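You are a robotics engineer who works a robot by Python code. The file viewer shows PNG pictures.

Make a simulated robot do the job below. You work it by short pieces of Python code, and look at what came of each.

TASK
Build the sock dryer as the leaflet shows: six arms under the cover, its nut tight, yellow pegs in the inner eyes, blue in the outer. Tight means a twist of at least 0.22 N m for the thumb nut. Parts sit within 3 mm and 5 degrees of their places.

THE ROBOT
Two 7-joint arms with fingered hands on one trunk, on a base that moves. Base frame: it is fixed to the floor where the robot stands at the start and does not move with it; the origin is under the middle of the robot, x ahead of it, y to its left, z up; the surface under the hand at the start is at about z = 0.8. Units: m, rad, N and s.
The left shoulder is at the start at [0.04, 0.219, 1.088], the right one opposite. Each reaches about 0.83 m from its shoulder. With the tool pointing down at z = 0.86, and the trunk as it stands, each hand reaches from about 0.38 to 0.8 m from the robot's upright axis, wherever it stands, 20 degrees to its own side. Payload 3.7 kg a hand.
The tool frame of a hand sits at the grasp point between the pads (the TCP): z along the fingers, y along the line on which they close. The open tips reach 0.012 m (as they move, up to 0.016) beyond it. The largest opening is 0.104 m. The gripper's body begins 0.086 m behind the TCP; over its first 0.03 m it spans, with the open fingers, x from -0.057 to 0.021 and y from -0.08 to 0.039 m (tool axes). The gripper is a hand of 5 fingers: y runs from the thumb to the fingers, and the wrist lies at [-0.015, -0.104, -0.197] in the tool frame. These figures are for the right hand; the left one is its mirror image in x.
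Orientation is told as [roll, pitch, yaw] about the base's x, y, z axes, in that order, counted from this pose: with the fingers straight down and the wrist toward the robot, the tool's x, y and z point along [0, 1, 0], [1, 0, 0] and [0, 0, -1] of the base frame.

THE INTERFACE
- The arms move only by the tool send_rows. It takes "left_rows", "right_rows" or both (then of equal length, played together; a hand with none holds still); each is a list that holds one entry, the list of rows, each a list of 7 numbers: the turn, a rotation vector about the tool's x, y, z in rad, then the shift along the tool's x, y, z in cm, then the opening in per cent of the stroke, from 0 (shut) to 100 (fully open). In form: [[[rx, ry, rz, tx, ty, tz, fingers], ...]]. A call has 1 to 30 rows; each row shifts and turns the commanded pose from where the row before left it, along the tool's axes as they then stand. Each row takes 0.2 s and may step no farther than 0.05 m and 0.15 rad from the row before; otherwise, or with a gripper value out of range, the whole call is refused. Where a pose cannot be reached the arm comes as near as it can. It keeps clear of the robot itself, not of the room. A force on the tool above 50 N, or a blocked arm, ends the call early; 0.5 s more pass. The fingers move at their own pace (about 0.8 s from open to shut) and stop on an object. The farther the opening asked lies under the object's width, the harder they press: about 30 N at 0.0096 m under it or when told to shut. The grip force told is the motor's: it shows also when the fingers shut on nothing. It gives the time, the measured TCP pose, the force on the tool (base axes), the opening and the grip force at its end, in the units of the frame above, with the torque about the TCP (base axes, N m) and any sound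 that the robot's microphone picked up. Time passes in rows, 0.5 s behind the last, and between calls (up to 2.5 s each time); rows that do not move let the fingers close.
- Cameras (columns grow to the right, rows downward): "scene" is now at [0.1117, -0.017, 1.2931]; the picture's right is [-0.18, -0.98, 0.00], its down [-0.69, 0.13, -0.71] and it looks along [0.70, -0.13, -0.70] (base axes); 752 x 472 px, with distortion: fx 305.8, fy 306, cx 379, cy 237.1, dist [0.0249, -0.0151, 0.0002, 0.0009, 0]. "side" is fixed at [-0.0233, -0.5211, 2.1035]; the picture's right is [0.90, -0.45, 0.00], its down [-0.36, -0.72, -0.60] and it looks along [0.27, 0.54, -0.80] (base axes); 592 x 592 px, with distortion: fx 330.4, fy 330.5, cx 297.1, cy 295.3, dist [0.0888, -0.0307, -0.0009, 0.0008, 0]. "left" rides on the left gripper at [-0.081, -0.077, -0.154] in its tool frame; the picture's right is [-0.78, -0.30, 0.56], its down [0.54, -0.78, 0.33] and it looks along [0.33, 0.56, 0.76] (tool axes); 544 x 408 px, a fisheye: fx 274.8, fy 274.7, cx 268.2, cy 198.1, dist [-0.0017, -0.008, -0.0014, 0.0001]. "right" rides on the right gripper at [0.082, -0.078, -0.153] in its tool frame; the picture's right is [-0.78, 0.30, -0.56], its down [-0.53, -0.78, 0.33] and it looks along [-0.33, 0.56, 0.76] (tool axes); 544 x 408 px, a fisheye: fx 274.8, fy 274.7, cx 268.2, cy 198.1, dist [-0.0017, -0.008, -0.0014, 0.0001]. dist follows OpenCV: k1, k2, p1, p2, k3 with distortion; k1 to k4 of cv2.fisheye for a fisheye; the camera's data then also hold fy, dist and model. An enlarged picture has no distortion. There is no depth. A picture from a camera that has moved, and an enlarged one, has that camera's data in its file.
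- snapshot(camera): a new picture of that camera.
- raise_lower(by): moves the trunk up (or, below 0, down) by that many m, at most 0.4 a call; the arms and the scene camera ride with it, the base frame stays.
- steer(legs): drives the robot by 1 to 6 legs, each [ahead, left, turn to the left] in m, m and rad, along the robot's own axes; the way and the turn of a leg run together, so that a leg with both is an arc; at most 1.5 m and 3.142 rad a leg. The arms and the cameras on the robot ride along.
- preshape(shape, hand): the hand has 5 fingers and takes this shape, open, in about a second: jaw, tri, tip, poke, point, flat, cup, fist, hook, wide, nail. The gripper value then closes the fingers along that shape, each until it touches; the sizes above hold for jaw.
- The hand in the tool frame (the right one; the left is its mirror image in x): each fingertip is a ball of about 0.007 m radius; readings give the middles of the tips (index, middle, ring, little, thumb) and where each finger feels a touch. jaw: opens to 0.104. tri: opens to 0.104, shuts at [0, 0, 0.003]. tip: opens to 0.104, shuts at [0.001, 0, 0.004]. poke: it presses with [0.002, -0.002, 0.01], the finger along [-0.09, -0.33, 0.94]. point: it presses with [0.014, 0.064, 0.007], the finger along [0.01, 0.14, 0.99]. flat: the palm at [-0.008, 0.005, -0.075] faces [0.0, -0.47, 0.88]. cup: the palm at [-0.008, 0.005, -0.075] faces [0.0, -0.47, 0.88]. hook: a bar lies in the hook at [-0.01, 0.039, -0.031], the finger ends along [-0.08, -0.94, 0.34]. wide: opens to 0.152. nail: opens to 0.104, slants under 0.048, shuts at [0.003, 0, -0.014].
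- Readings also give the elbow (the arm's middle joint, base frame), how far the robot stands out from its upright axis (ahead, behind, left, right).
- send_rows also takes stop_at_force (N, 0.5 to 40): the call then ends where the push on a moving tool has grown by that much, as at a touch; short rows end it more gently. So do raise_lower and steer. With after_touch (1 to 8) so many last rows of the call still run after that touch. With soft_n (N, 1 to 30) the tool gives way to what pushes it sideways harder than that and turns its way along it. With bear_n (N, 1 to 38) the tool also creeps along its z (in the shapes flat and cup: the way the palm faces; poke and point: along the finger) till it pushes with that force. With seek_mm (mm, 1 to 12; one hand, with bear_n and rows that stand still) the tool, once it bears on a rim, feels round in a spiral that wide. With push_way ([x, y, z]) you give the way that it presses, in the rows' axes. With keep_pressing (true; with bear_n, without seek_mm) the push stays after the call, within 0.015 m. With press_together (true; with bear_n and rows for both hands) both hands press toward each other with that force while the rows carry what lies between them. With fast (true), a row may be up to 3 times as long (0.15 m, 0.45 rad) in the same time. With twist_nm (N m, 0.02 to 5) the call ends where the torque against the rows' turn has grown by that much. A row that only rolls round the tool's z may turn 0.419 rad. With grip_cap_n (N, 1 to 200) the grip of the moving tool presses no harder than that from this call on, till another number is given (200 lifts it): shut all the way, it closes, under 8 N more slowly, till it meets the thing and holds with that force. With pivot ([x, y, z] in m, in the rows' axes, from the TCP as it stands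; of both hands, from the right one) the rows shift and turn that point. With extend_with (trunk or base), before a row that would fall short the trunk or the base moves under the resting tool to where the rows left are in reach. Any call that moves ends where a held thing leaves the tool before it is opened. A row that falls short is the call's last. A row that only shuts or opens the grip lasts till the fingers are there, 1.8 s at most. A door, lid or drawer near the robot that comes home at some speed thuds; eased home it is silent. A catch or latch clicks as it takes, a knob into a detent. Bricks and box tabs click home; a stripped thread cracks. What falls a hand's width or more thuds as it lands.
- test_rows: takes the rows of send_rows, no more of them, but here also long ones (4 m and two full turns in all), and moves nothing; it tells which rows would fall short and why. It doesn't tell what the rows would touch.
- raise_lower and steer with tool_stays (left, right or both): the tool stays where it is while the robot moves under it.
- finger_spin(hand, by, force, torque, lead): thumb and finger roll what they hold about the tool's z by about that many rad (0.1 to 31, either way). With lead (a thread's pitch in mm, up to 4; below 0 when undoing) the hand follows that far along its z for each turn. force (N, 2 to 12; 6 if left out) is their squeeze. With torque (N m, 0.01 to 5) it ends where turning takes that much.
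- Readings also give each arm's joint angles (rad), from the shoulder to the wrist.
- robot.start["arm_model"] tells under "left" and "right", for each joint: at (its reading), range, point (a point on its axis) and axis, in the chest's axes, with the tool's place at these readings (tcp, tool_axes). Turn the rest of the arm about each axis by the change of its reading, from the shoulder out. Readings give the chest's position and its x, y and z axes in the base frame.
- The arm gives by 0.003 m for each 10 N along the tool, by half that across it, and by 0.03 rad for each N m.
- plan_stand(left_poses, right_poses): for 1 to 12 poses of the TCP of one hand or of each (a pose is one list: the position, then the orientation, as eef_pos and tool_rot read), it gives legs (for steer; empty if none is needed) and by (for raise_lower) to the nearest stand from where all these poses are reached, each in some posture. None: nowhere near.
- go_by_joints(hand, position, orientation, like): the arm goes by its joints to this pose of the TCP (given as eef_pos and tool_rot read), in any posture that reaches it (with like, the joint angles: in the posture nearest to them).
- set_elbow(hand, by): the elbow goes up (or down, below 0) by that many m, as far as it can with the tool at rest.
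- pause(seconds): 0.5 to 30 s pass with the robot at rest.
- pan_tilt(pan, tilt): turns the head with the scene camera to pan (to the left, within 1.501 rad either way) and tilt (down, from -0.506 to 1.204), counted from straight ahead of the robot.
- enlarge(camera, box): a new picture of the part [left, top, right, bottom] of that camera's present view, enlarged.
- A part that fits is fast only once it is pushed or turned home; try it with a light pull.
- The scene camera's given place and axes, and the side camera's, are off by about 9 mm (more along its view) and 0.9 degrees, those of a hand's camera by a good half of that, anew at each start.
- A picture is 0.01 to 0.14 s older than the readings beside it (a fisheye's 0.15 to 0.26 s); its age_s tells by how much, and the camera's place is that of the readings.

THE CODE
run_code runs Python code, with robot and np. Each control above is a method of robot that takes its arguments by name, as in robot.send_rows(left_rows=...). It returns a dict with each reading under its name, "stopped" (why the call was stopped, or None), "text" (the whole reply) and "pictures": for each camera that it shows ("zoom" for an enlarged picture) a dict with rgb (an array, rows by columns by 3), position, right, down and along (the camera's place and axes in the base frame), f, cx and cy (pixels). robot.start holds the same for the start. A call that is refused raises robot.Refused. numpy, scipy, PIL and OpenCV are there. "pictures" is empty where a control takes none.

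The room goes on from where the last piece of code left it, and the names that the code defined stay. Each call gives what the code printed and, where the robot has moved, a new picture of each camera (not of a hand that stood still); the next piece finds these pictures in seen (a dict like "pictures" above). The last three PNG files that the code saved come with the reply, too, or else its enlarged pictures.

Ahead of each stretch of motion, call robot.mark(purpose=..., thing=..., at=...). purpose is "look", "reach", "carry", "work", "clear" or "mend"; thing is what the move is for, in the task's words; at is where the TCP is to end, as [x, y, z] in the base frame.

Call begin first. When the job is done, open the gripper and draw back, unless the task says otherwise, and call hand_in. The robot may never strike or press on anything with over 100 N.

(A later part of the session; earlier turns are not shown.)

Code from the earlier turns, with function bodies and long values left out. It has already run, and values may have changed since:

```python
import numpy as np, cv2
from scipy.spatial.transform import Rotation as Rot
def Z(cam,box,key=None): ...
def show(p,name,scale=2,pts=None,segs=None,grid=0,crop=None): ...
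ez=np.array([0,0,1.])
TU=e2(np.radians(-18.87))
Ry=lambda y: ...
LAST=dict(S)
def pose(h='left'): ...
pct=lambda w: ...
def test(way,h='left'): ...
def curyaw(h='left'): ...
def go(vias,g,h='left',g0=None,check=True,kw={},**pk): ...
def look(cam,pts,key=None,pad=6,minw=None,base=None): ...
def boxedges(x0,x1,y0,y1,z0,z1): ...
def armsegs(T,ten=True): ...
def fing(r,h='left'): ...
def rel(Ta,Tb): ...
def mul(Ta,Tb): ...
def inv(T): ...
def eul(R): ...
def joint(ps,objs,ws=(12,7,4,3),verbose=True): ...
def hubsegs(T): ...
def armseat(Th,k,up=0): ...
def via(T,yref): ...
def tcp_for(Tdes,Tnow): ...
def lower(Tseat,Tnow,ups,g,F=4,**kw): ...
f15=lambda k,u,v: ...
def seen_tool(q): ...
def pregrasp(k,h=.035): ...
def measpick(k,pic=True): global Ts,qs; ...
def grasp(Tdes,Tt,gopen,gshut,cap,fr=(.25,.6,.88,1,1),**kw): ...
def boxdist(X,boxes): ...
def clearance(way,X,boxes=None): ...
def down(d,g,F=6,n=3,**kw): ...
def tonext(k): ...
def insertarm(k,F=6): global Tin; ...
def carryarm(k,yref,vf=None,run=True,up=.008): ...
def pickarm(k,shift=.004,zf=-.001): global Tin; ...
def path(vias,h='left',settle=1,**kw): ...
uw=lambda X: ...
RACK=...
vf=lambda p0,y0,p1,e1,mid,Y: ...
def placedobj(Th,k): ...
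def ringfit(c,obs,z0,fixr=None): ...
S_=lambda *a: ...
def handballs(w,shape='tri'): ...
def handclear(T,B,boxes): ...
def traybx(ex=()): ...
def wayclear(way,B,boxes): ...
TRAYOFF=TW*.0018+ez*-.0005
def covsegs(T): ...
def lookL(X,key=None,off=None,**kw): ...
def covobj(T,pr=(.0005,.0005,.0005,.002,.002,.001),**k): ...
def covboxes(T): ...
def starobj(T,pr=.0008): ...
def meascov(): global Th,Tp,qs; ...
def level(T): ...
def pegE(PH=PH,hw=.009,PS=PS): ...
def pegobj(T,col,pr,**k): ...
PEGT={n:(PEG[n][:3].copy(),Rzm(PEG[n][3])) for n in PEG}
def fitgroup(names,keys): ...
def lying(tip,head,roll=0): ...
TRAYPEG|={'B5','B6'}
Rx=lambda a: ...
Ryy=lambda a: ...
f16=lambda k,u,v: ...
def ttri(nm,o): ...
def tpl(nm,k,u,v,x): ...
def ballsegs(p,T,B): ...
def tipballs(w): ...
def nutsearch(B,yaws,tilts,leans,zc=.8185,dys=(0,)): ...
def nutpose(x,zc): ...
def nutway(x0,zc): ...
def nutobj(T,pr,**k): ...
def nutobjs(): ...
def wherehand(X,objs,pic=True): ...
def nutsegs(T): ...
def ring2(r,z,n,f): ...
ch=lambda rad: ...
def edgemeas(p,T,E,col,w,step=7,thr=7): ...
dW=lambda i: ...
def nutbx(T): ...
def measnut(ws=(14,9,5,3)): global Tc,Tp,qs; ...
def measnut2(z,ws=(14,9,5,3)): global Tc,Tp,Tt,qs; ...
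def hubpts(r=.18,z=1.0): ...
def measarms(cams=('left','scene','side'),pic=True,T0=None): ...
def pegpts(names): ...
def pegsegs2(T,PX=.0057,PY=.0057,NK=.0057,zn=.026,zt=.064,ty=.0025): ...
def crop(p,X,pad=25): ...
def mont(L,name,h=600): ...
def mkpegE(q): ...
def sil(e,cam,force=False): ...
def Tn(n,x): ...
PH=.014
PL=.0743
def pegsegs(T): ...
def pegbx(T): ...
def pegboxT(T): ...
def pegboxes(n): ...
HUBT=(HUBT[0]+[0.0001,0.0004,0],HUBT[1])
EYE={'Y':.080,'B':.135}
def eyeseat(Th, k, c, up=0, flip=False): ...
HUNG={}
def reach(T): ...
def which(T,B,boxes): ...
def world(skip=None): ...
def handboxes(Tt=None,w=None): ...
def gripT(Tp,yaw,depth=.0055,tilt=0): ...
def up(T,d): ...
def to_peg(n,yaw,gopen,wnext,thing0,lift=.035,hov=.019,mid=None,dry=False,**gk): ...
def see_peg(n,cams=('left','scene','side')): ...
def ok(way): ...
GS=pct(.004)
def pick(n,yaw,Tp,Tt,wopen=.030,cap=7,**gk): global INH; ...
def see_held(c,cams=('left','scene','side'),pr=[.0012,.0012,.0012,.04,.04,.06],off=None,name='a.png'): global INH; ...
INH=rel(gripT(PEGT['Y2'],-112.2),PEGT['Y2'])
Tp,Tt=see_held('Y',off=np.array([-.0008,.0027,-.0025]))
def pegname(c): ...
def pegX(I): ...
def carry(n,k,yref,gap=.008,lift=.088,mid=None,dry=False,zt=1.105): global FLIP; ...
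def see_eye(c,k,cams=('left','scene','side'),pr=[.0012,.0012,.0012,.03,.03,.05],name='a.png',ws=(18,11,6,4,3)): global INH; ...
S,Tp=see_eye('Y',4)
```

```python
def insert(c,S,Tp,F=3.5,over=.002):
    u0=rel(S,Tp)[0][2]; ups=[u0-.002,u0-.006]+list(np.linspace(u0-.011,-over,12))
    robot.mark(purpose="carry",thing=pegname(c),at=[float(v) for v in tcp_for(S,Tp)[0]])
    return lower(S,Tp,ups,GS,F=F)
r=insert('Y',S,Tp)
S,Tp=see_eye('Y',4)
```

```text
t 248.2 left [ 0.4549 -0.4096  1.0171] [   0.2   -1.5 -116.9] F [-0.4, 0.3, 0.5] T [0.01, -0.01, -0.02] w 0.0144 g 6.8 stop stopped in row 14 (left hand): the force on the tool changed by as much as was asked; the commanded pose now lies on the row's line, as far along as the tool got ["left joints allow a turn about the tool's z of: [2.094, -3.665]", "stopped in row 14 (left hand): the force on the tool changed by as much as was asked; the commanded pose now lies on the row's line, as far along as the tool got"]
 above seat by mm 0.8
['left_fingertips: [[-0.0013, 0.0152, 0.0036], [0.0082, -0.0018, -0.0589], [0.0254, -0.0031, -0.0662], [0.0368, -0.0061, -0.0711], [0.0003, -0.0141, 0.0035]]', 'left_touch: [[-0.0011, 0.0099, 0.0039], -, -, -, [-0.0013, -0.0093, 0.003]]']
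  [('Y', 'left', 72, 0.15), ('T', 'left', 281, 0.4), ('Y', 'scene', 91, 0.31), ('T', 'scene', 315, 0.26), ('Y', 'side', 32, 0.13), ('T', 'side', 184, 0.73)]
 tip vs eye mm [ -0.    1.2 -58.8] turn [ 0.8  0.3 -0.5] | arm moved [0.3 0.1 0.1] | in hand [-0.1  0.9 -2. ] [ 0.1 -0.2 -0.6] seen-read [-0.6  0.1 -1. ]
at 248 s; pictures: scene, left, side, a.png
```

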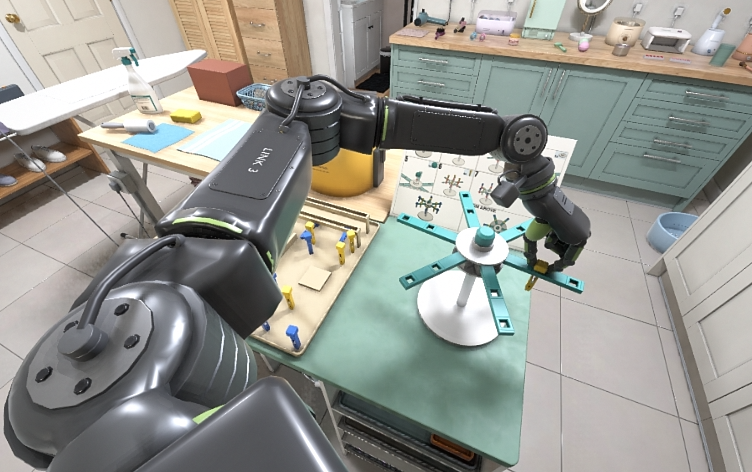

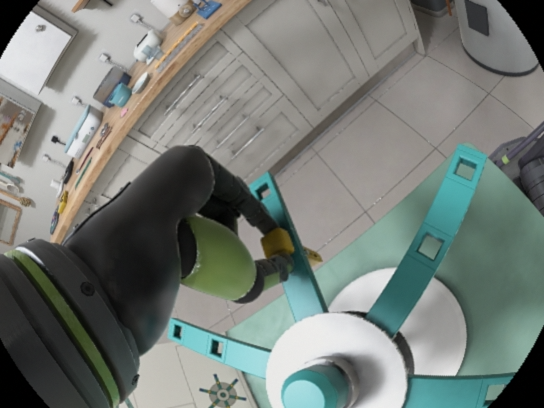

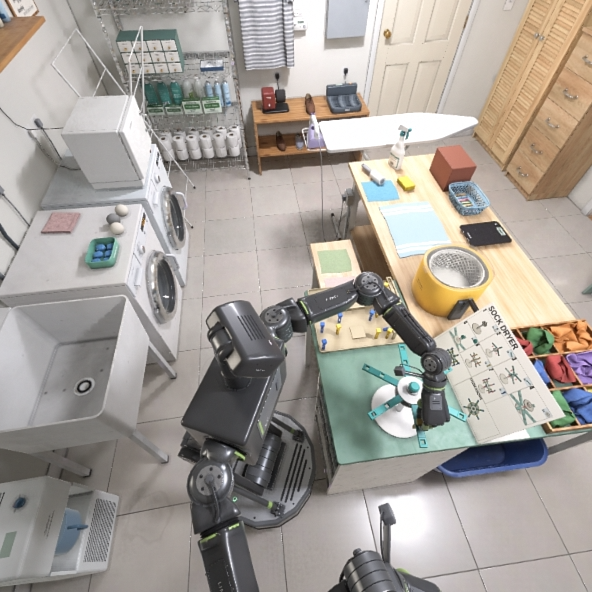

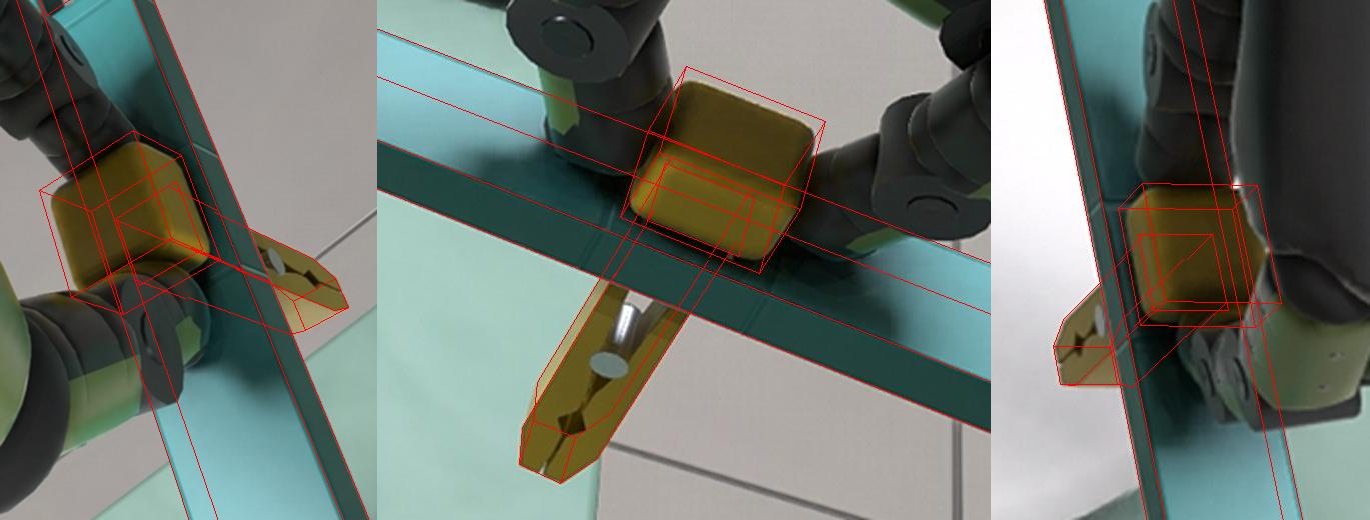

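```python
def check_hung(kcs,name='b.png',cams=('scene','side')):
    L=[]
    for k,c in kcs:
        A=armseat(HUBT,k); S=eyeseat(HUBT,k,c); X=np.concatenate(pegsegs(S)); Xa=np.array([[EYE[c]+dx,dy,0] for dx in(-.03,.02) for dy in(-.015,.015)])@A[1].T+A[0]; X2=np.r_[X,Xa]
        ps=[look(cm,X2,pad=3,minw=(60,60)) for cm in cams]
        o=pegobj(S,c,[.0008,.0008,.002,.02,.02,.04]); o['boxes']=lambda T:pegbx(T)+sum([pegboxT(eyeseat(HUBT,*kc)) for kc in HUNG if kc!=(k,c)],[])
        oa=placedobj(HUBT,k); oa['prior']=np.array([.001,.001,.0004,.004,.004,.004]); oa['step']=5
        Ts,qs,C=joint(ps,[o,oa],ws=(10,6,4,3),verbose=0); D=rel(mul(Ts[1],rel(A,S)),Ts[0])
        print(' hung',k,c,'head bottom vs seat mm',((D[0]+D[1]@[0,0,-PH]+[0,0,PH])*1000).round(1),'turn',eul(D[1]),'arm moved',((Ts[1][0]-A[0])*1000).round(1))
        L+=[(crop(q,X2,20),dict(segs=pegsegs(Ts[0])[:12])) for q in qs[:(2 if len(kcs)<3 else 1)]]
    mont(L,name,420)
def see_peg(n,cams=('left','scene','side')):
    X=np.concatenate(pegsegs(PEGT[n])); X2=np.r_[X,X+ez*.03,X+[.02,.02,0],X-[.02,.02,0]]
    ps=[lookL(X2,off=TRAYOFF,pad=6,minw=(140,105)) if c=='left' else look(c,X2,pad=3,minw=(60,60)) for c in cams]
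    hb=handboxes(); o=pegobj(PEGT[n],n[0],[.0008,.0008,.0004,.002,.002,.04]); o['boxes']=lambda T:pegbx(T)+hb+sum([pegboxes(m) for m in TRAYPEG if m!=n],[])+RACK
    Ts,qs,C=joint(ps,[o],ws=(18,11,6,4,3),verbose=1); Tt=seen_tool(qs[0]); Tp=Ts[0]
    print(' peg moved',((Tp[0]-PEGT[n][0])*1000).round(1),eul(PEGT[n][1].T@Tp[1]),'seen-read',((Tt[0]-pose()[0])*1000).round(1),'peg in tool',(rel(Tt,Tp)[0]*1000).round(1))
    B=tipballs(LAST['left_grip_width'])[[0,5,23,29,72,77]]
    mont([(crop(q,X2,20),dict(segs=ballsegs(crop(q,X2,20),Tt,B)+pegsegs(Tp))) for q in qs],'a.png',480)
    return Tp,Tt
def gripT(Tp,yaw,depth=.005,tilt=0):
    R=Ry(yaw)@Rot.from_rotvec([0,np.radians(tilt),0]).as_matrix(); return (Tp[0]-ez*depth-R@np.array([0,0,.0038]),R)
HUNG[(4,'Y')]='Y2'
to_peg('Y1',-93.9,.030,.030,'yellow peg',lift=.045)
check_hung([(4,'Y')])
Tp,Tt=see_peg('Y1')
```

```text
18 rows; clear [  3  10  16  12  14  28  51  57  65  76  90 107 104  78  47  19  10  10] every row is in reach
t 253.5 left [0.4679 0.0711 0.8915] [  0.2  -0.5 -94.1] F [0.3, 0.2, 0.3] T [0.01, 0.01, -0.02] w 0.0306 g 0.0 stop None ["left joints allow a turn about the tool's z of: [2.443, -2.269]"]
 hung 4 Y head bottom vs seat mm [0.1 0.6 0.4] turn [-0.2  0.1 -0.3] arm moved [-0.1  0.   0.1]
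  [('Y', 'left', 131, 0.15), ('Y', 'scene', 133, 0.18), ('Y', 'side', 57, 0.16)]
 peg moved [ 0.  -0.2 -0. ] [-0.  -0.   0.1] seen-read [-0.4  2.8 -1.7] peg in tool [-0.5  1.  13.3]
at 253 s; pictures: scene, left, side, b.png, a.png
```

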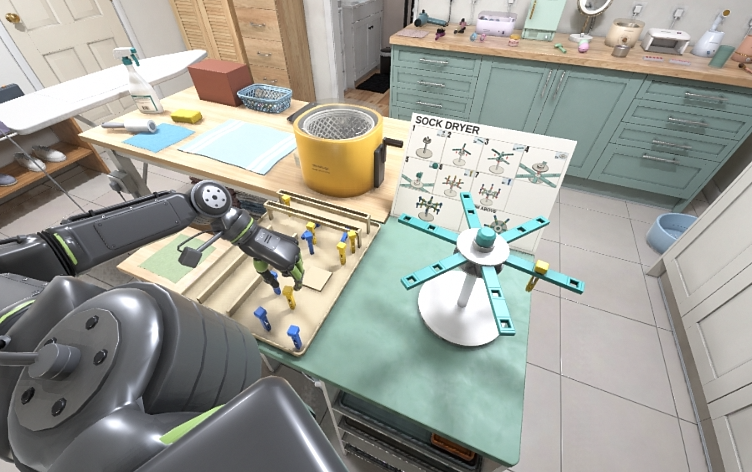

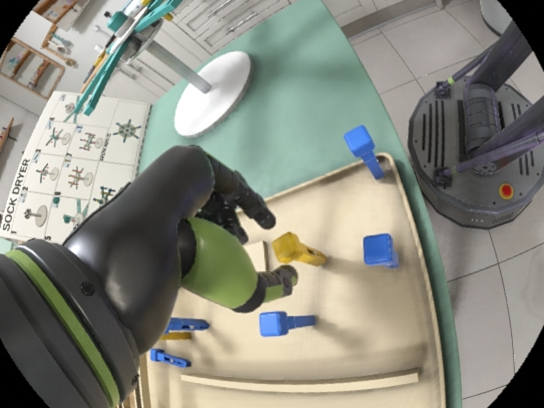

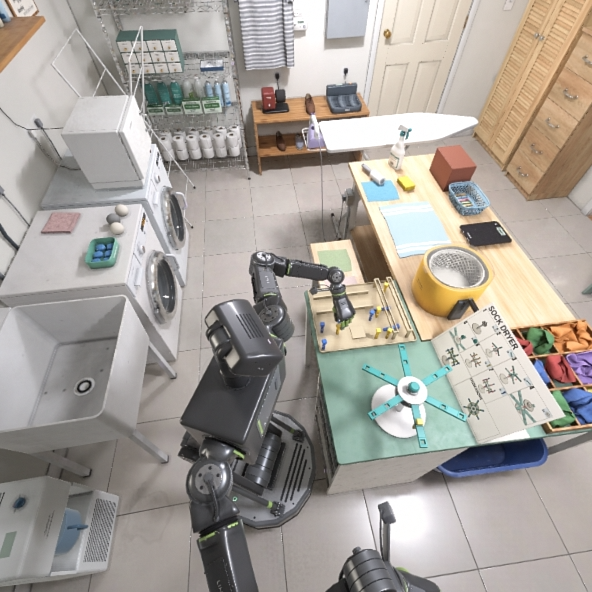

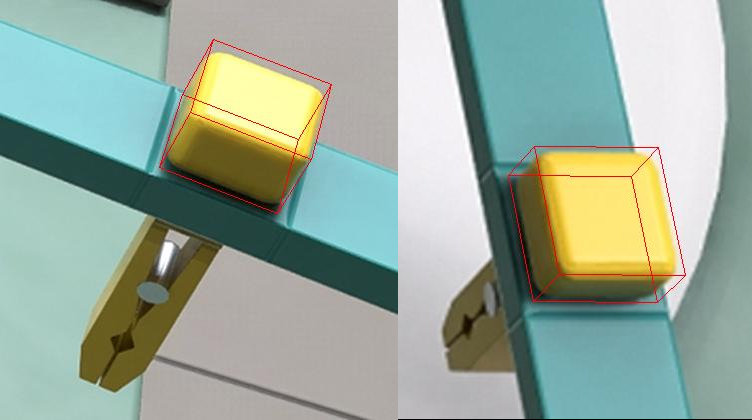

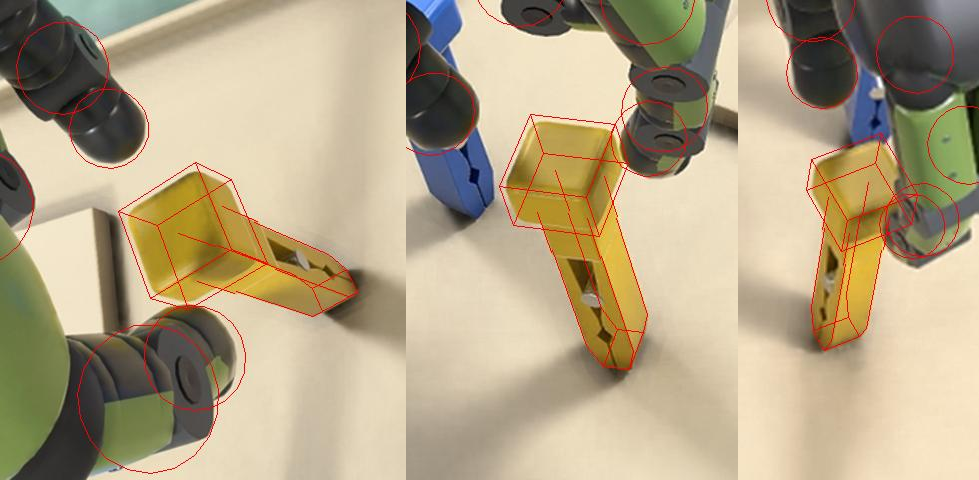

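```python
show(Z('scene',[438,160,515,208]),'c.png',1.5)
def pick_carry(n,yaw,k,yref,Tp,Tt,wopen=.030,gk={},**ck):
    off=Tt[0]-pose()[0]
    r=pick(n,yaw,Tp,Tt,wopen,**gk); assert .011<r['left_grip_width']<.021
    T1,_=see_held(n[0],off=off,name='b.png'); assert T1[1][2,2]>.99
    carry(n,k,yref,**ck)
    return see_eye(n[0],k)
S,Tp=pick_carry('Y1',-93.8,1,-117,Tp,Tt)
```

```text
t 255.6 left [0.4674 0.07   0.8771] [ -0.1   0.1 -93.6] F [-0.8, 0.9, -0.2] T [-0.02, 0.04, 0.02] w 0.0178 g 6.6 stop None ["left joints allow a turn about the tool's z of: [2.443, -2.094]"]
['left_fingertips: [[-0.0009, 0.0121, 0.0031], [0.0079, -0.0024, -0.0497], [0.0249, -0.0074, -0.0566], [0.0366, -0.0084, -0.0639], [0.0005, -0.0161, 0.0025]]', 'left_touch: [[-0.0006, 0.0078, 0.0033], -, -, -, [0.0005, -0.011, 0.0016]]']
  [('Y', 'left', 124, 0.27), ('Y', 'scene', 93, 0.27), ('Y', 'side', 39, 0.26)]
 in hand [-0.4 -2.2 -1.7] change [-0.4 -2.2 -0.5] [-0.5 -0.2 -1.2] axis [-0.003  0.01   1.   ] seen-read [-0.4  0.7 -2.3]
14 rows to [  -0.2    0.5 -115.9] hand [ 23  30  53  88 124 139 128 119 108  96  87  72  63  63] peg [ 36  37  43  56  88 126 126  99  71  46  29  14   8   8] every row is in reach
t 258.9 left [ 0.545  -0.2295  1.0825] [  -0.3    0.5 -116. ] F [1.1, -0.6, 0.0] T [0.02, 0.01, -0.02] w 0.0157 g 7.4 stop None ["left joints allow a turn about the tool's z of: [2.094, -3.84]"]
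['left_fingertips: [[-0.0014, 0.0118, 0.0041], [0.0081, -0.0018, -0.0584], [0.0241, -0.0052, -0.0655], [0.0371, -0.0057, -0.0707], [0.0005, -0.0161, 0.0025]]', 'left_touch: [[-0.0008, 0.0088, 0.0039], -, -, -, [0.0002, -0.01, 0.0036]]']
  [('Y', 'left', 114, 0.22), ('T', 'left', 354, 0.31), ('Y', 'scene', 105, 0.21), ('T', 'scene', 312, 0.11), ('Y', 'side', 46, 0.24), ('T', 'side', 204, 0.12)]
 tip vs eye mm [-1.  -3.2  5.6] turn [ 0.4  0.1 -0.6] | arm moved [0.6 1.3 0.2] | in hand [ 0.2 -1.7 -1.8] [ 0.6  0.1 -0.5] seen-read [-0.6 -0.3 -1.5]
at 259 s; pictures: scene, left, side, c.png, b.png, a.png
```

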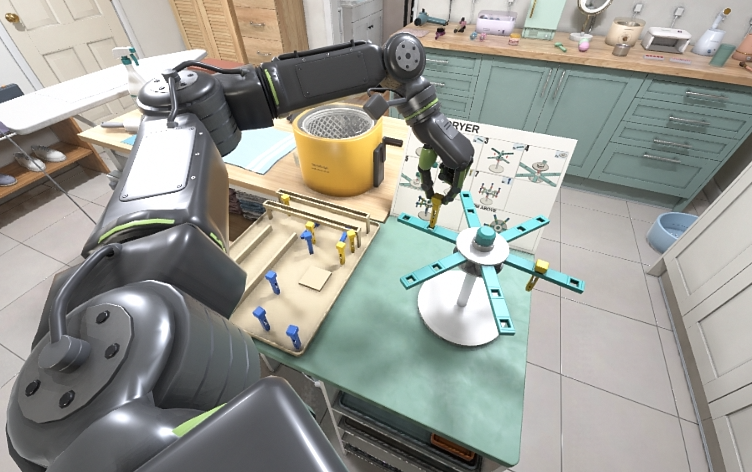

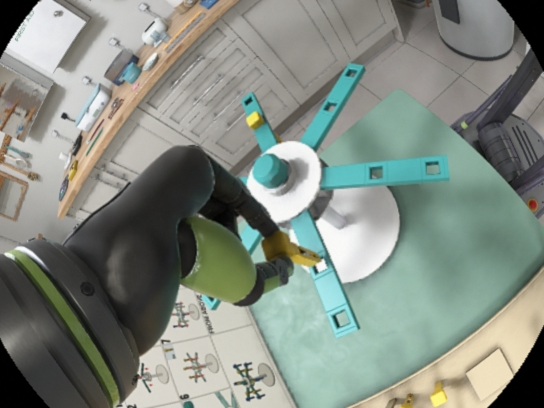

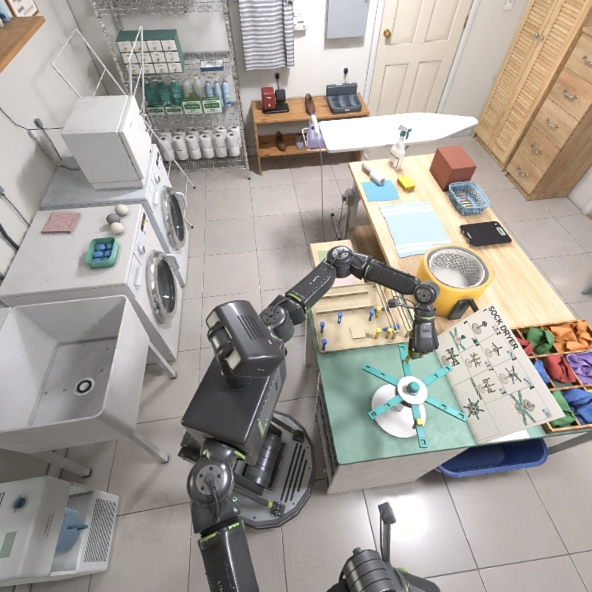

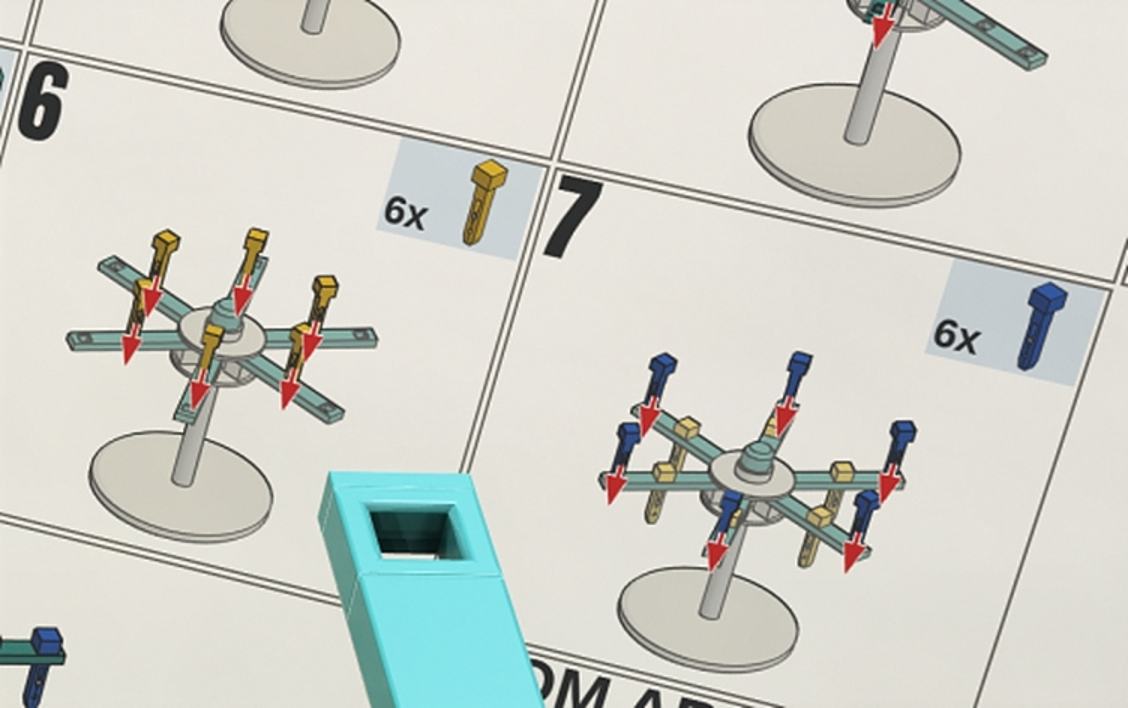

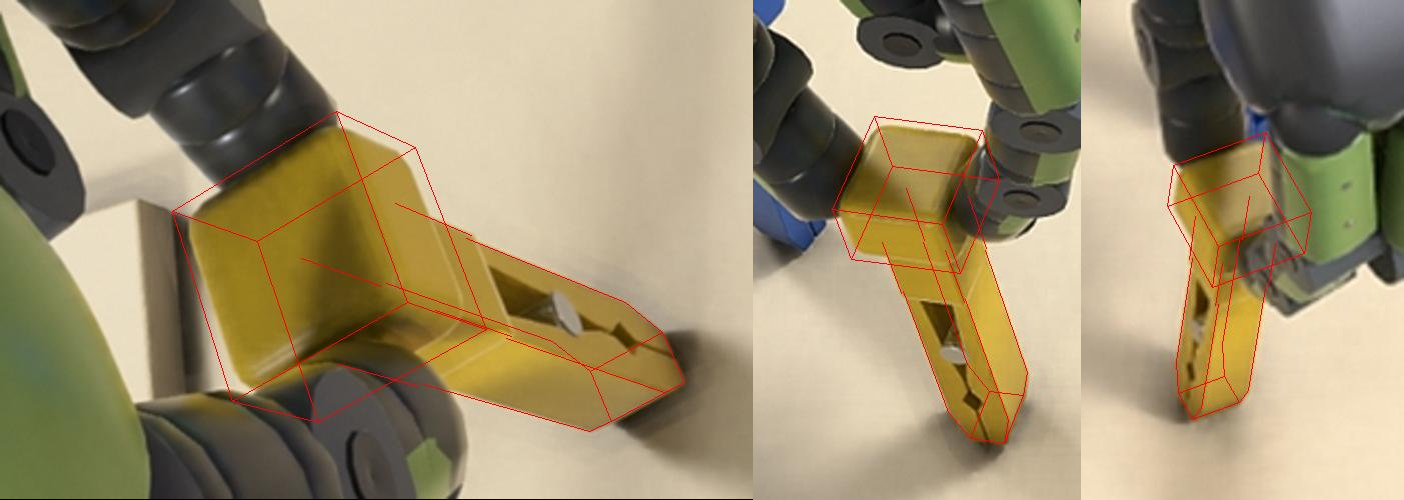

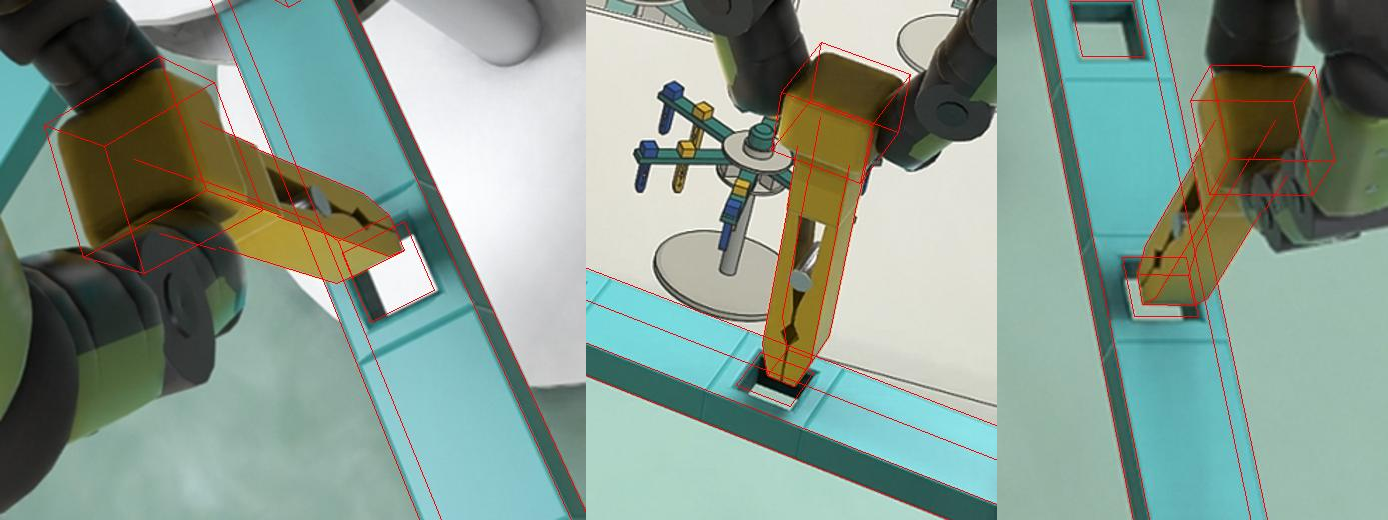

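```python
def insert(c,S,Tp,F=3.5,over=.002):
    u0=rel(S,Tp)[0][2]; ups=[u0-.001,u0-.004]+list(np.linspace(u0-.009,-over,12))
    robot.mark(purpose="carry",thing=pegname(c),at=[float(v) for v in tcp_for(S,Tp)[0]])
    return lower(S,Tp,ups,GS,F=F)
r=insert('Y',S,Tp,F=6,over=.004)
S,Tp=see_eye('Y',1)
```

```text
t 262.8 left [ 0.5471 -0.2259  1.0166] [  -0.1    0.  -115.4] F [0.6, 0.4, 1.6] T [0.0, 0.03, 0.03] w 0.0153 g 7.1 stop stopped in row 14 (left hand): the force on the tool changed by as much as was asked; the commanded pose now lies on the row's line, as far along as the tool got ["left joints allow a turn about the tool's z of: [2.094, -3.665]", "stopped in row 14 (left hand): the force on the tool changed by as much as was asked; the commanded pose now lies on the row's line, as far along as the tool got"]
 above seat by mm -0.1
['left_fingertips: [[-0.0014, 0.0118, 0.0041], [0.0081, -0.0018, -0.0584], [0.0253, -0.0041, -0.0656], [0.0373, -0.0052, -0.0702], [-0.0006, -0.0164, 0.0029]]', 'left_touch: [[-0.0013, 0.0084, 0.0047], -, -, -, [-0.0009, -0.0114, 0.0029]]']
  [('Y', 'left', 85, 0.18), ('T', 'left', 254, 0.53), ('Y', 'scene', 76, 0.32), ('T', 'scene', 253, 0.17), ('Y', 'side', 31, 0.26), ('T', 'side', 152, 0.3)]
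 tip vs eye mm [  0.   -0.6 -59.9] turn [-0.3  0.1  1.8] | arm moved [0.6 1.3 0.1] | in hand [-0.2 -1.5 -1.5] [-0.2  0.1  1.9] seen-read [ 0.2 -1.  -0.8]
at 263 s; pictures: scene, left, side, a.png
```

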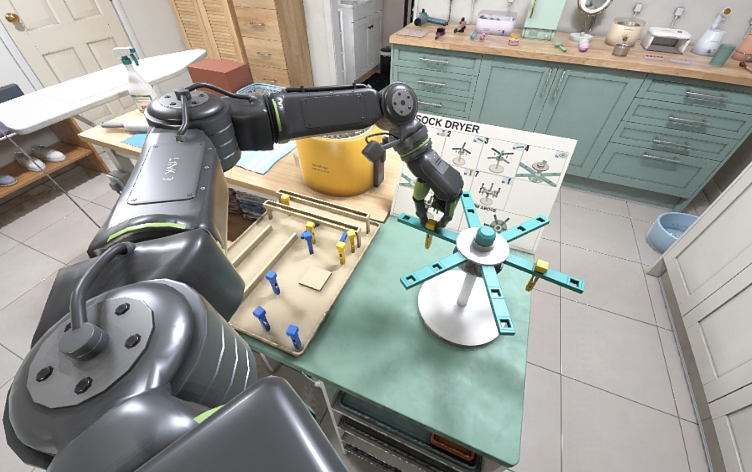

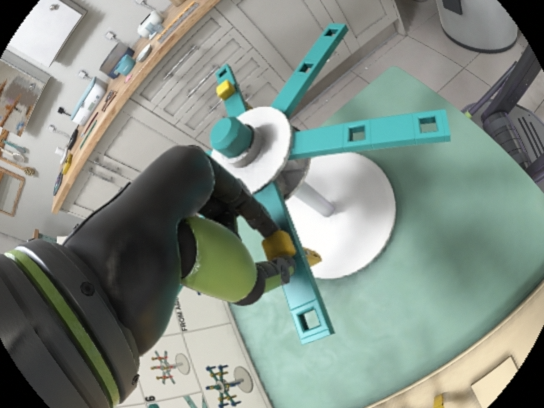

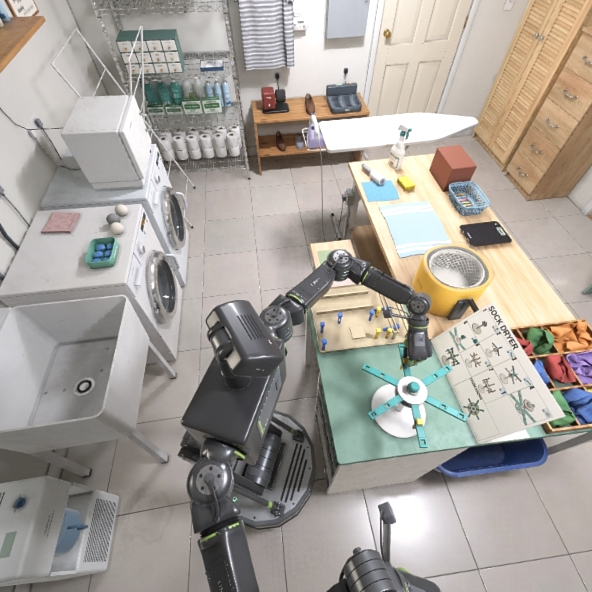

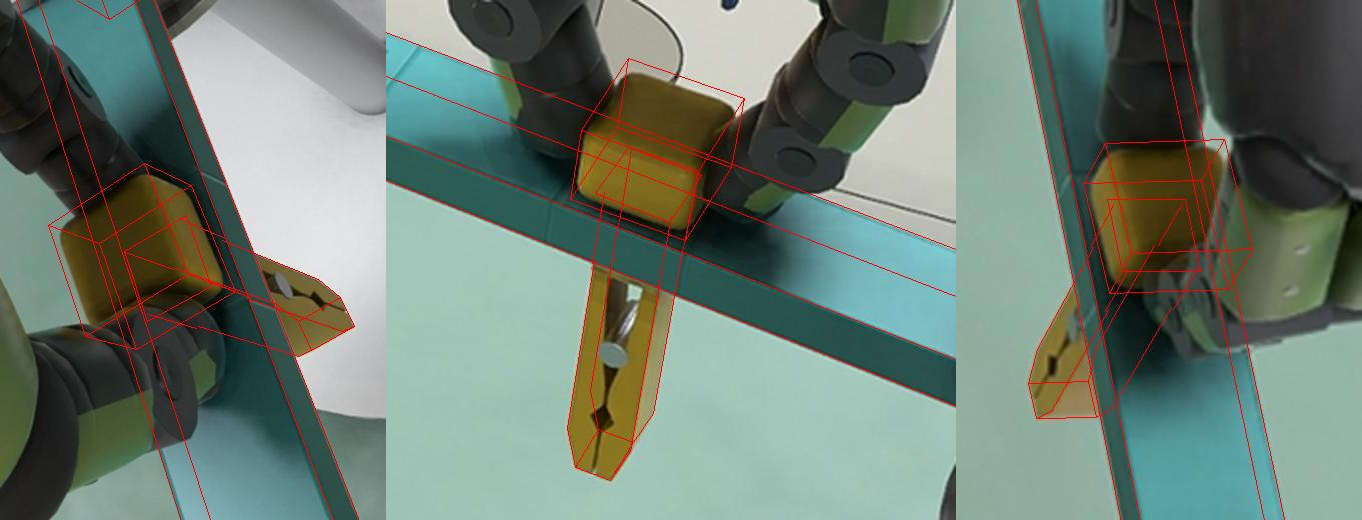

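```python
HUNG[(1,'Y')]='Y1'
print([(b[1].round(4).tolist(),b[2].round(4).tolist()) for b in RACK],uw(PEGT['Y5'][0]))
X=np.concatenate(pegsegs(PEGT['Y5'])); X2=np.r_[X,X+[.03,0,0],X+[0,-.03,0]]
def boxsegs(b): return [np.array([e[0],e[1]])@b[0][1].T+b[0][0] for e in boxedges(b[1][0],b[2][0],b[1][1],b[2][1],b[1][2],b[2][2])]
ps=[look(c,X2,pad=3,minw=(30,30)) for c in('scene','side')]
mont([(crop(p,X2),dict(segs=sum([boxsegs(b) for b in RACK],[])+pegsegs(PEGT['Y5']))) for p in ps],'a.png',700)
for y in(-63,-70,-76,-82,-88,45,50,55):
    print(y,[which(gripT(PEGT['Y5'],y,d),tipballs(w),world('Y5'))[:3:2] for w,d in[(.015,.005),(.027,.005),(.015,.004),(.027,.004)]])
```

```text
[([0.644, 0.158, 0.855], [0.6665, 0.46, 0.8675]), ([0.7037, 0.158, 0.855], [0.7262, 0.46, 0.8675]), ([0.647, 0.158, 0.8], [0.664, 0.165, 0.86]), ([0.647, 0.453, 0.8], [0.664, 0.46, 0.86]), ([0.7067, 0.158, 0.8], [0.7237, 0.165, 0.86]), ([0.7067, 0.453, 0.8], [0.7237, 0.46, 0.86])] [0.6294 0.1699 0.8765]
-63 [(-2, 0), (-4, 0), (-2, 0), (-3, 0)]
-70 [(-1, 0), (-2, 0), (-1, 0), (-2, 0)]
-76 [(0, 0), (-1, 0), (0, 0), (0, 0)]
-82 [(0, 0), (0, 0), (0, 0), (0, 0)]
-88 [(1, 0), (2, 0), (2, 0), (2, 0)]
45 [(1, 0), (0, 0), (2, 0), (0, 0)]
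50 [(2, 0), (0, 0), (3, 0), (1, 0)]
55 [(3, 0), (2, 0), (4, 0), (2, 0)]
at 263 s; pictures: a.png
```

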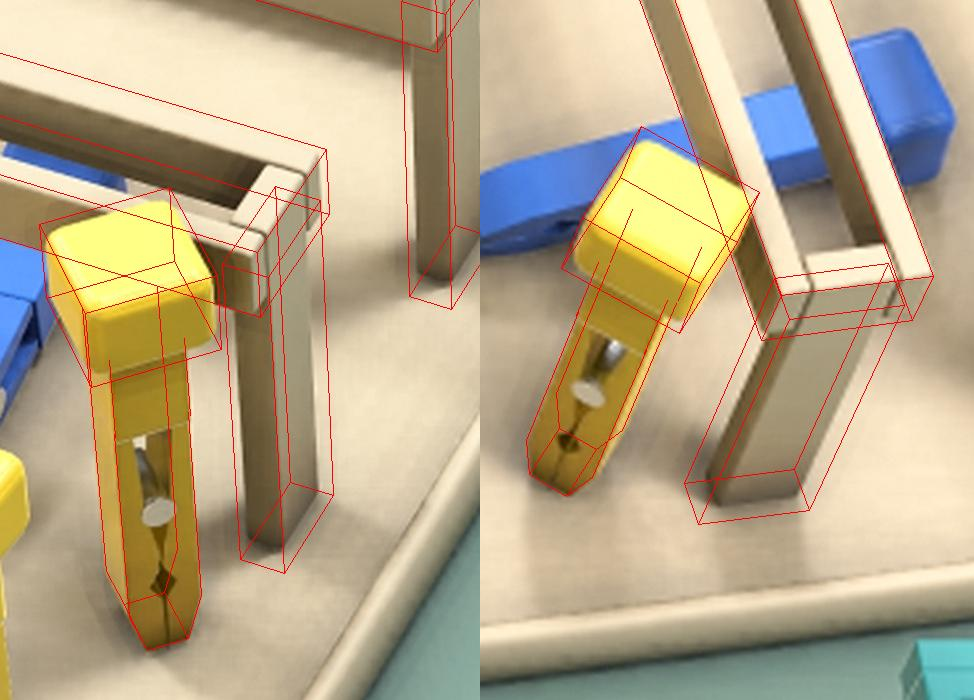

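```python
def gripT(Tp,yaw,depth=.005,tilt=0,dx=0):
    R=Ry(yaw)@Rot.from_rotvec([0,np.radians(tilt),0]).as_matrix(); return (Tp[0]-ez*depth-R@np.array([dx,0,.0038]),R)
GK=dict(depth=.0045,dx=.002)
print([which(gripT(PEGT['Y5'],-75,**GK),tipballs(w),world('Y5')) for w in(.015,.028)])
to_peg('Y5',-75,.030,.028,'yellow peg',lift=.04,hov=.022,**GK)
check_hung([(1,'Y')])
Tp,Tt=see_peg('Y5')
```

```text
[(0, 'ball', 0, 'box', [0.72, 0.08, 0.86]), (0, 'ball', 0, 'box', [0.72, 0.08, 0.86])]
12 rows; clear [ 3  8 26 43 54 67 75 81 51 22 13 13] every row is in reach
t 266.4 left [ 0.6489 -0.0455  0.8983] [  0.    0.  -74.9] F [0.1, -0.6, 0.4] T [0.03, 0.02, 0.02] w 0.0284 g 0.0 stop None ["left joints allow a turn about the tool's z of: [1.571, -0.349]"]
 hung 1 Y head bottom vs seat mm [-0.3  0.   0.3] turn [0.2 0.  0.7] arm moved [0.2 0.6 0.1]
  [('Y', 'left', 115, 0.24), ('Y', 'scene', 109, 0.16), ('Y', 'side', 71, 0.28)]
 peg moved [-0.   0.2  0. ] [-0.   0.   0.1] seen-read [-0.1  1.6 -2.2] peg in tool [ 2.  -0.8 19.6]
at 266 s; pictures: scene, left, side, b.png, a.png
```

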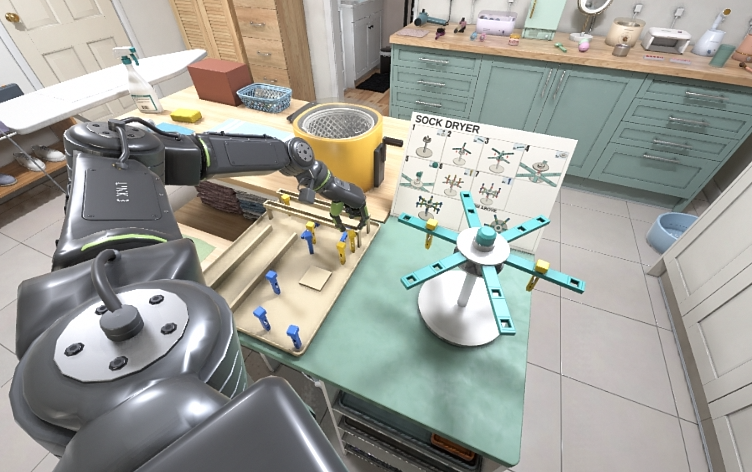

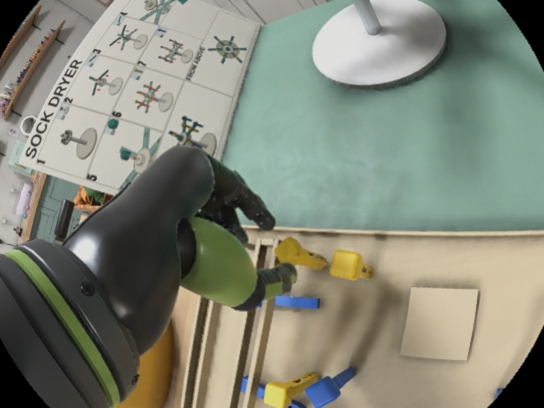

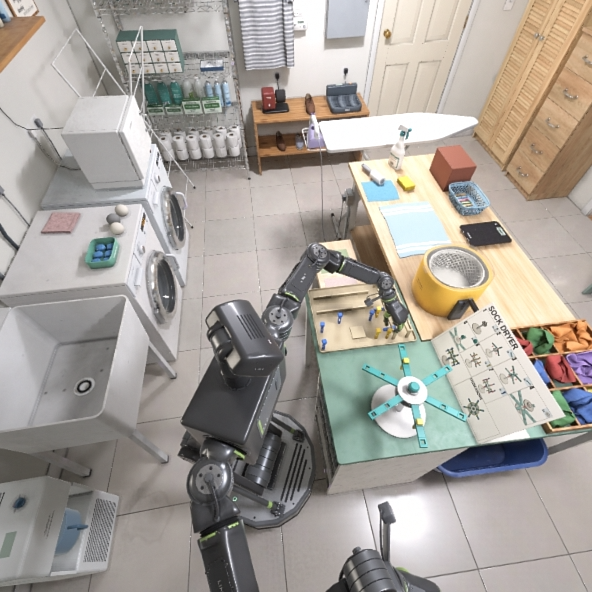

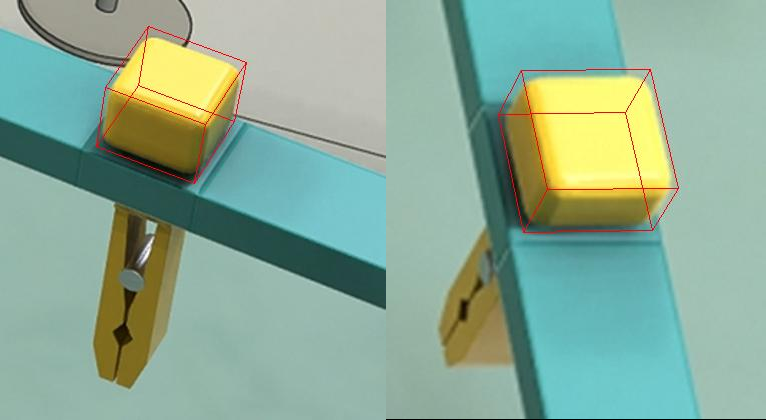

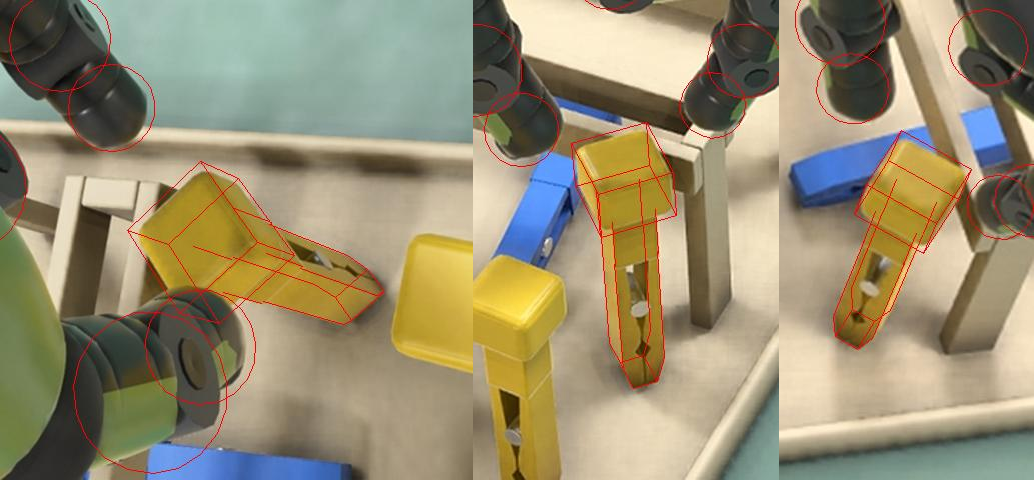

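```python
off=Tt[0]-pose()[0]
r=pick('Y5',-75,Tp,Tt,.028,**GK)
T1,_=see_held('Y',off=off,name='b.png',pr=[.0012,.0012,.0012,.04,.04,.15])
carry('Y5',5,-66,dry=True)
```

```text
t 268.8 left [ 0.6493 -0.0432  0.877 ] [  0.    0.1 -75.1] F [-0.5, 0.2, -0.5] T [0.01, -0.02, 0.02] w 0.0164 g 7.2 stop None ["left joints allow a turn about the tool's z of: [1.396, -0.349]"]
['left_fingertips: [[0.0002, 0.0145, 0.0039], [0.0091, -0.0031, -0.0514], [0.0256, -0.0074, -0.0594], [0.0363, -0.008, -0.0654], [-0.0002, -0.0149, 0.0036]]', 'left_touch: [[0.0003, 0.0104, 0.0048], -, -, -, [0.0007, -0.0087, 0.002]]']
  [('Y', 'left', 109, 0.33), ('Y', 'scene', 77, 0.15), ('Y', 'side', 50, 0.15)]
 in hand [ 2.1  0.2 -1.8] change [ 0.1  0.2 -1.1] [ 0.8  0.1 -4.9] axis [ 0.004 -0.011  1.   ] seen-read [-0.2  0.6 -3.1]
17 rows to [  0.2  -0.8 -64.5] hand [ 3 18 47 82 89 89 92 98 90 84 80 73 64 58 57 60 61] peg [ 1  6  7 29 64 84 70 49 38 40 40 30 30 29 14  8  8] every row is in reach
at 269 s; pictures: scene, left, side, b.png
```

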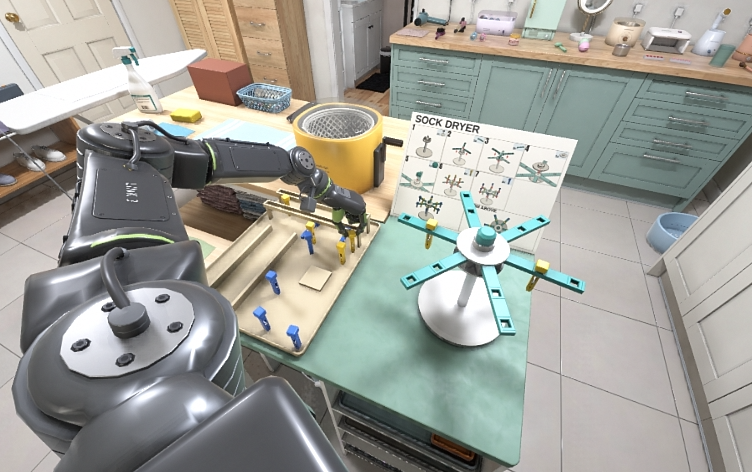

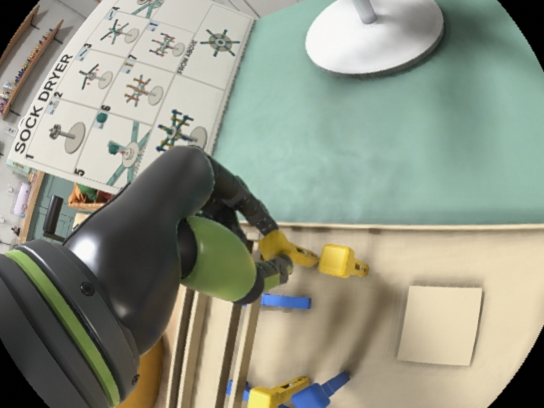

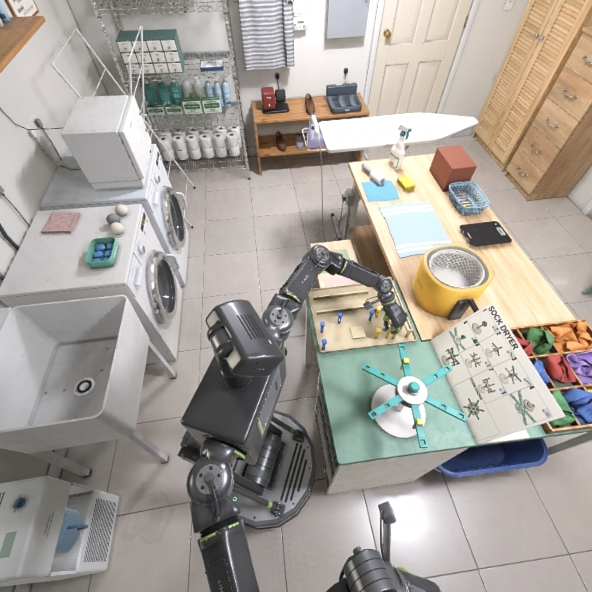

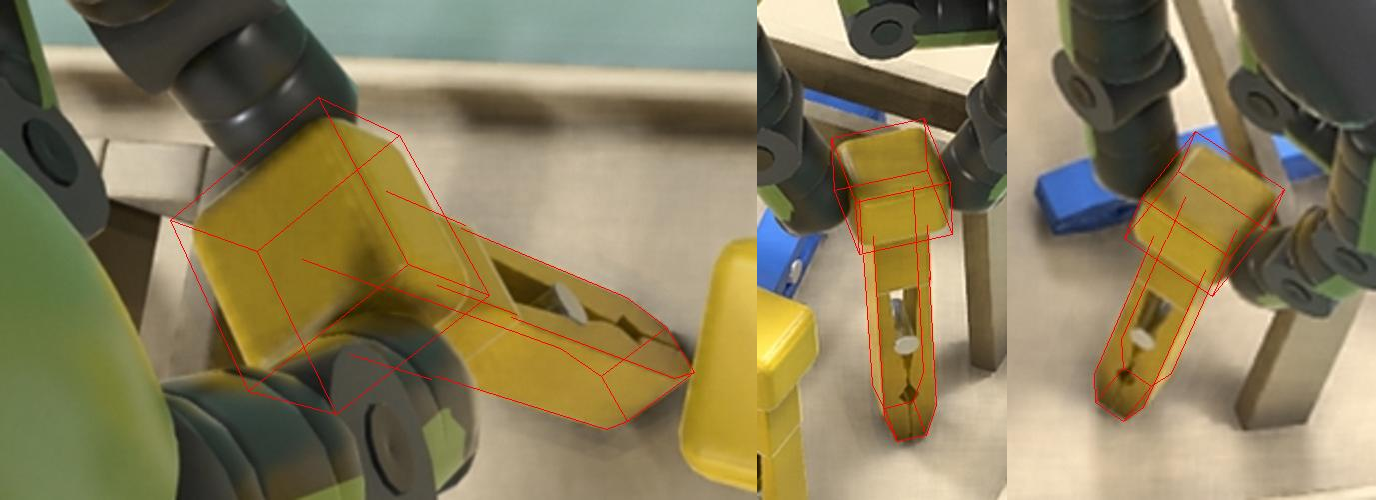

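```python
def carry(n,k,yref,gap=.009,lift=.088,mid=None,dry=False,zt=1.105,away=np.zeros(3)):
    global FLIP
    c=n[0]; best=None
    for fl in(False,True):
        T=mul(eyeseat(HUBT,k,c,PL-PH+gap,fl),inv(INH)); e=via(T,yref)[1]
        if best is None or abs(e[2]-yref)<abs(best[1][2]-yref): best=(T,e,fl)
    T,e,FLIP=best; p,R=pose(); e0=np.degrees(LAST['left_tool_rot']); e0[2]=curyaw('left'); H=T[0]
    s=np.clip((-.09-p[1])/(H[1]-p[1]),.2,.7); m=p+(H-p)*s; m[2]=zt
    if mid is not None: m=np.array(mid)
    a=H-(H-m)*[1,1,0]*min(.5,.03/np.linalg.norm((H-m)[:2])); a[2]=max(zt,H[2]+.02)
    vias=[(p+ez*lift+away,e0),(m,e0+(e-e0)*.45),(a,e),(H,e)]
    way=path(vias,blend=.03); W=world(n); ch,cp=wayclear(way,tipballs(.015),W),clearance(way,pegX(INH),W)
    print(len(way),'rows to',e.round(1),'hand',ch,'peg',cp,test(way))
    if dry: return
    assert ch[1:].min()>=5 and cp[1:].min()>=4
    robot.mark(purpose="carry",thing=pegname(c),at=[float(v) for v in tcp_for(eyeseat(HUBT,k,c,0,FLIP),mul(pose(),INH))[0]])
    r=go(vias,GS,blend=.03); TRAYPEG.discard(n); fing(r); return r
carry('Y5',5,-66,away=-TU*.007)
S,Tp=see_eye('Y',5)
```

```text
17 rows to [  0.2  -0.8 -64.5] hand [ 3 18 45 80 88 88 92 98 91 84 80 74 64 58 58 60 61] peg [ 1  8 11 31 63 84 70 50 38 40 40 30 30 29 15  9  9] every row is in reach
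t 273.2 left [ 0.5528 -0.4067  1.0858] [  0.3  -1.  -64.3] F [-0.2, 0.5, -0.2] T [0.01, -0.02, 0.03] w 0.0163 g 7.0 stop None ["left joints allow a turn about the tool's z of: [1.396, -2.269]"]
['left_fingertips: [[0.0002, 0.0145, 0.0039], [0.0083, -0.0016, -0.0589], [0.0252, -0.0056, -0.0641], [0.0373, -0.0062, -0.0695], [0.0003, -0.0135, 0.0027]]', 'left_touch: [[-0.0011, 0.0114, 0.0043], -, -, -, [0.0003, -0.0091, 0.0034]]']
  [('Y', 'left', 92, 1.47), ('T', 'left', 297, 0.76), ('Y', 'scene', 116, 0.31), ('T', 'scene', 249, 0.36), ('Y', 'side', 62, 0.24), ('T', 'side', 267, 0.21)]
 tip vs eye mm [-2.  -1.2  8.4] turn [-0.2 -0.9 -0.1] | arm moved [0.6 0.7 0.2] | in hand [ 2.4  0.9 -0.6] [ 0.2 -1.  -0.2] seen-read [-0.5 -0.3 -0.9]
at 273 s; pictures: scene, left, side, a.png
```

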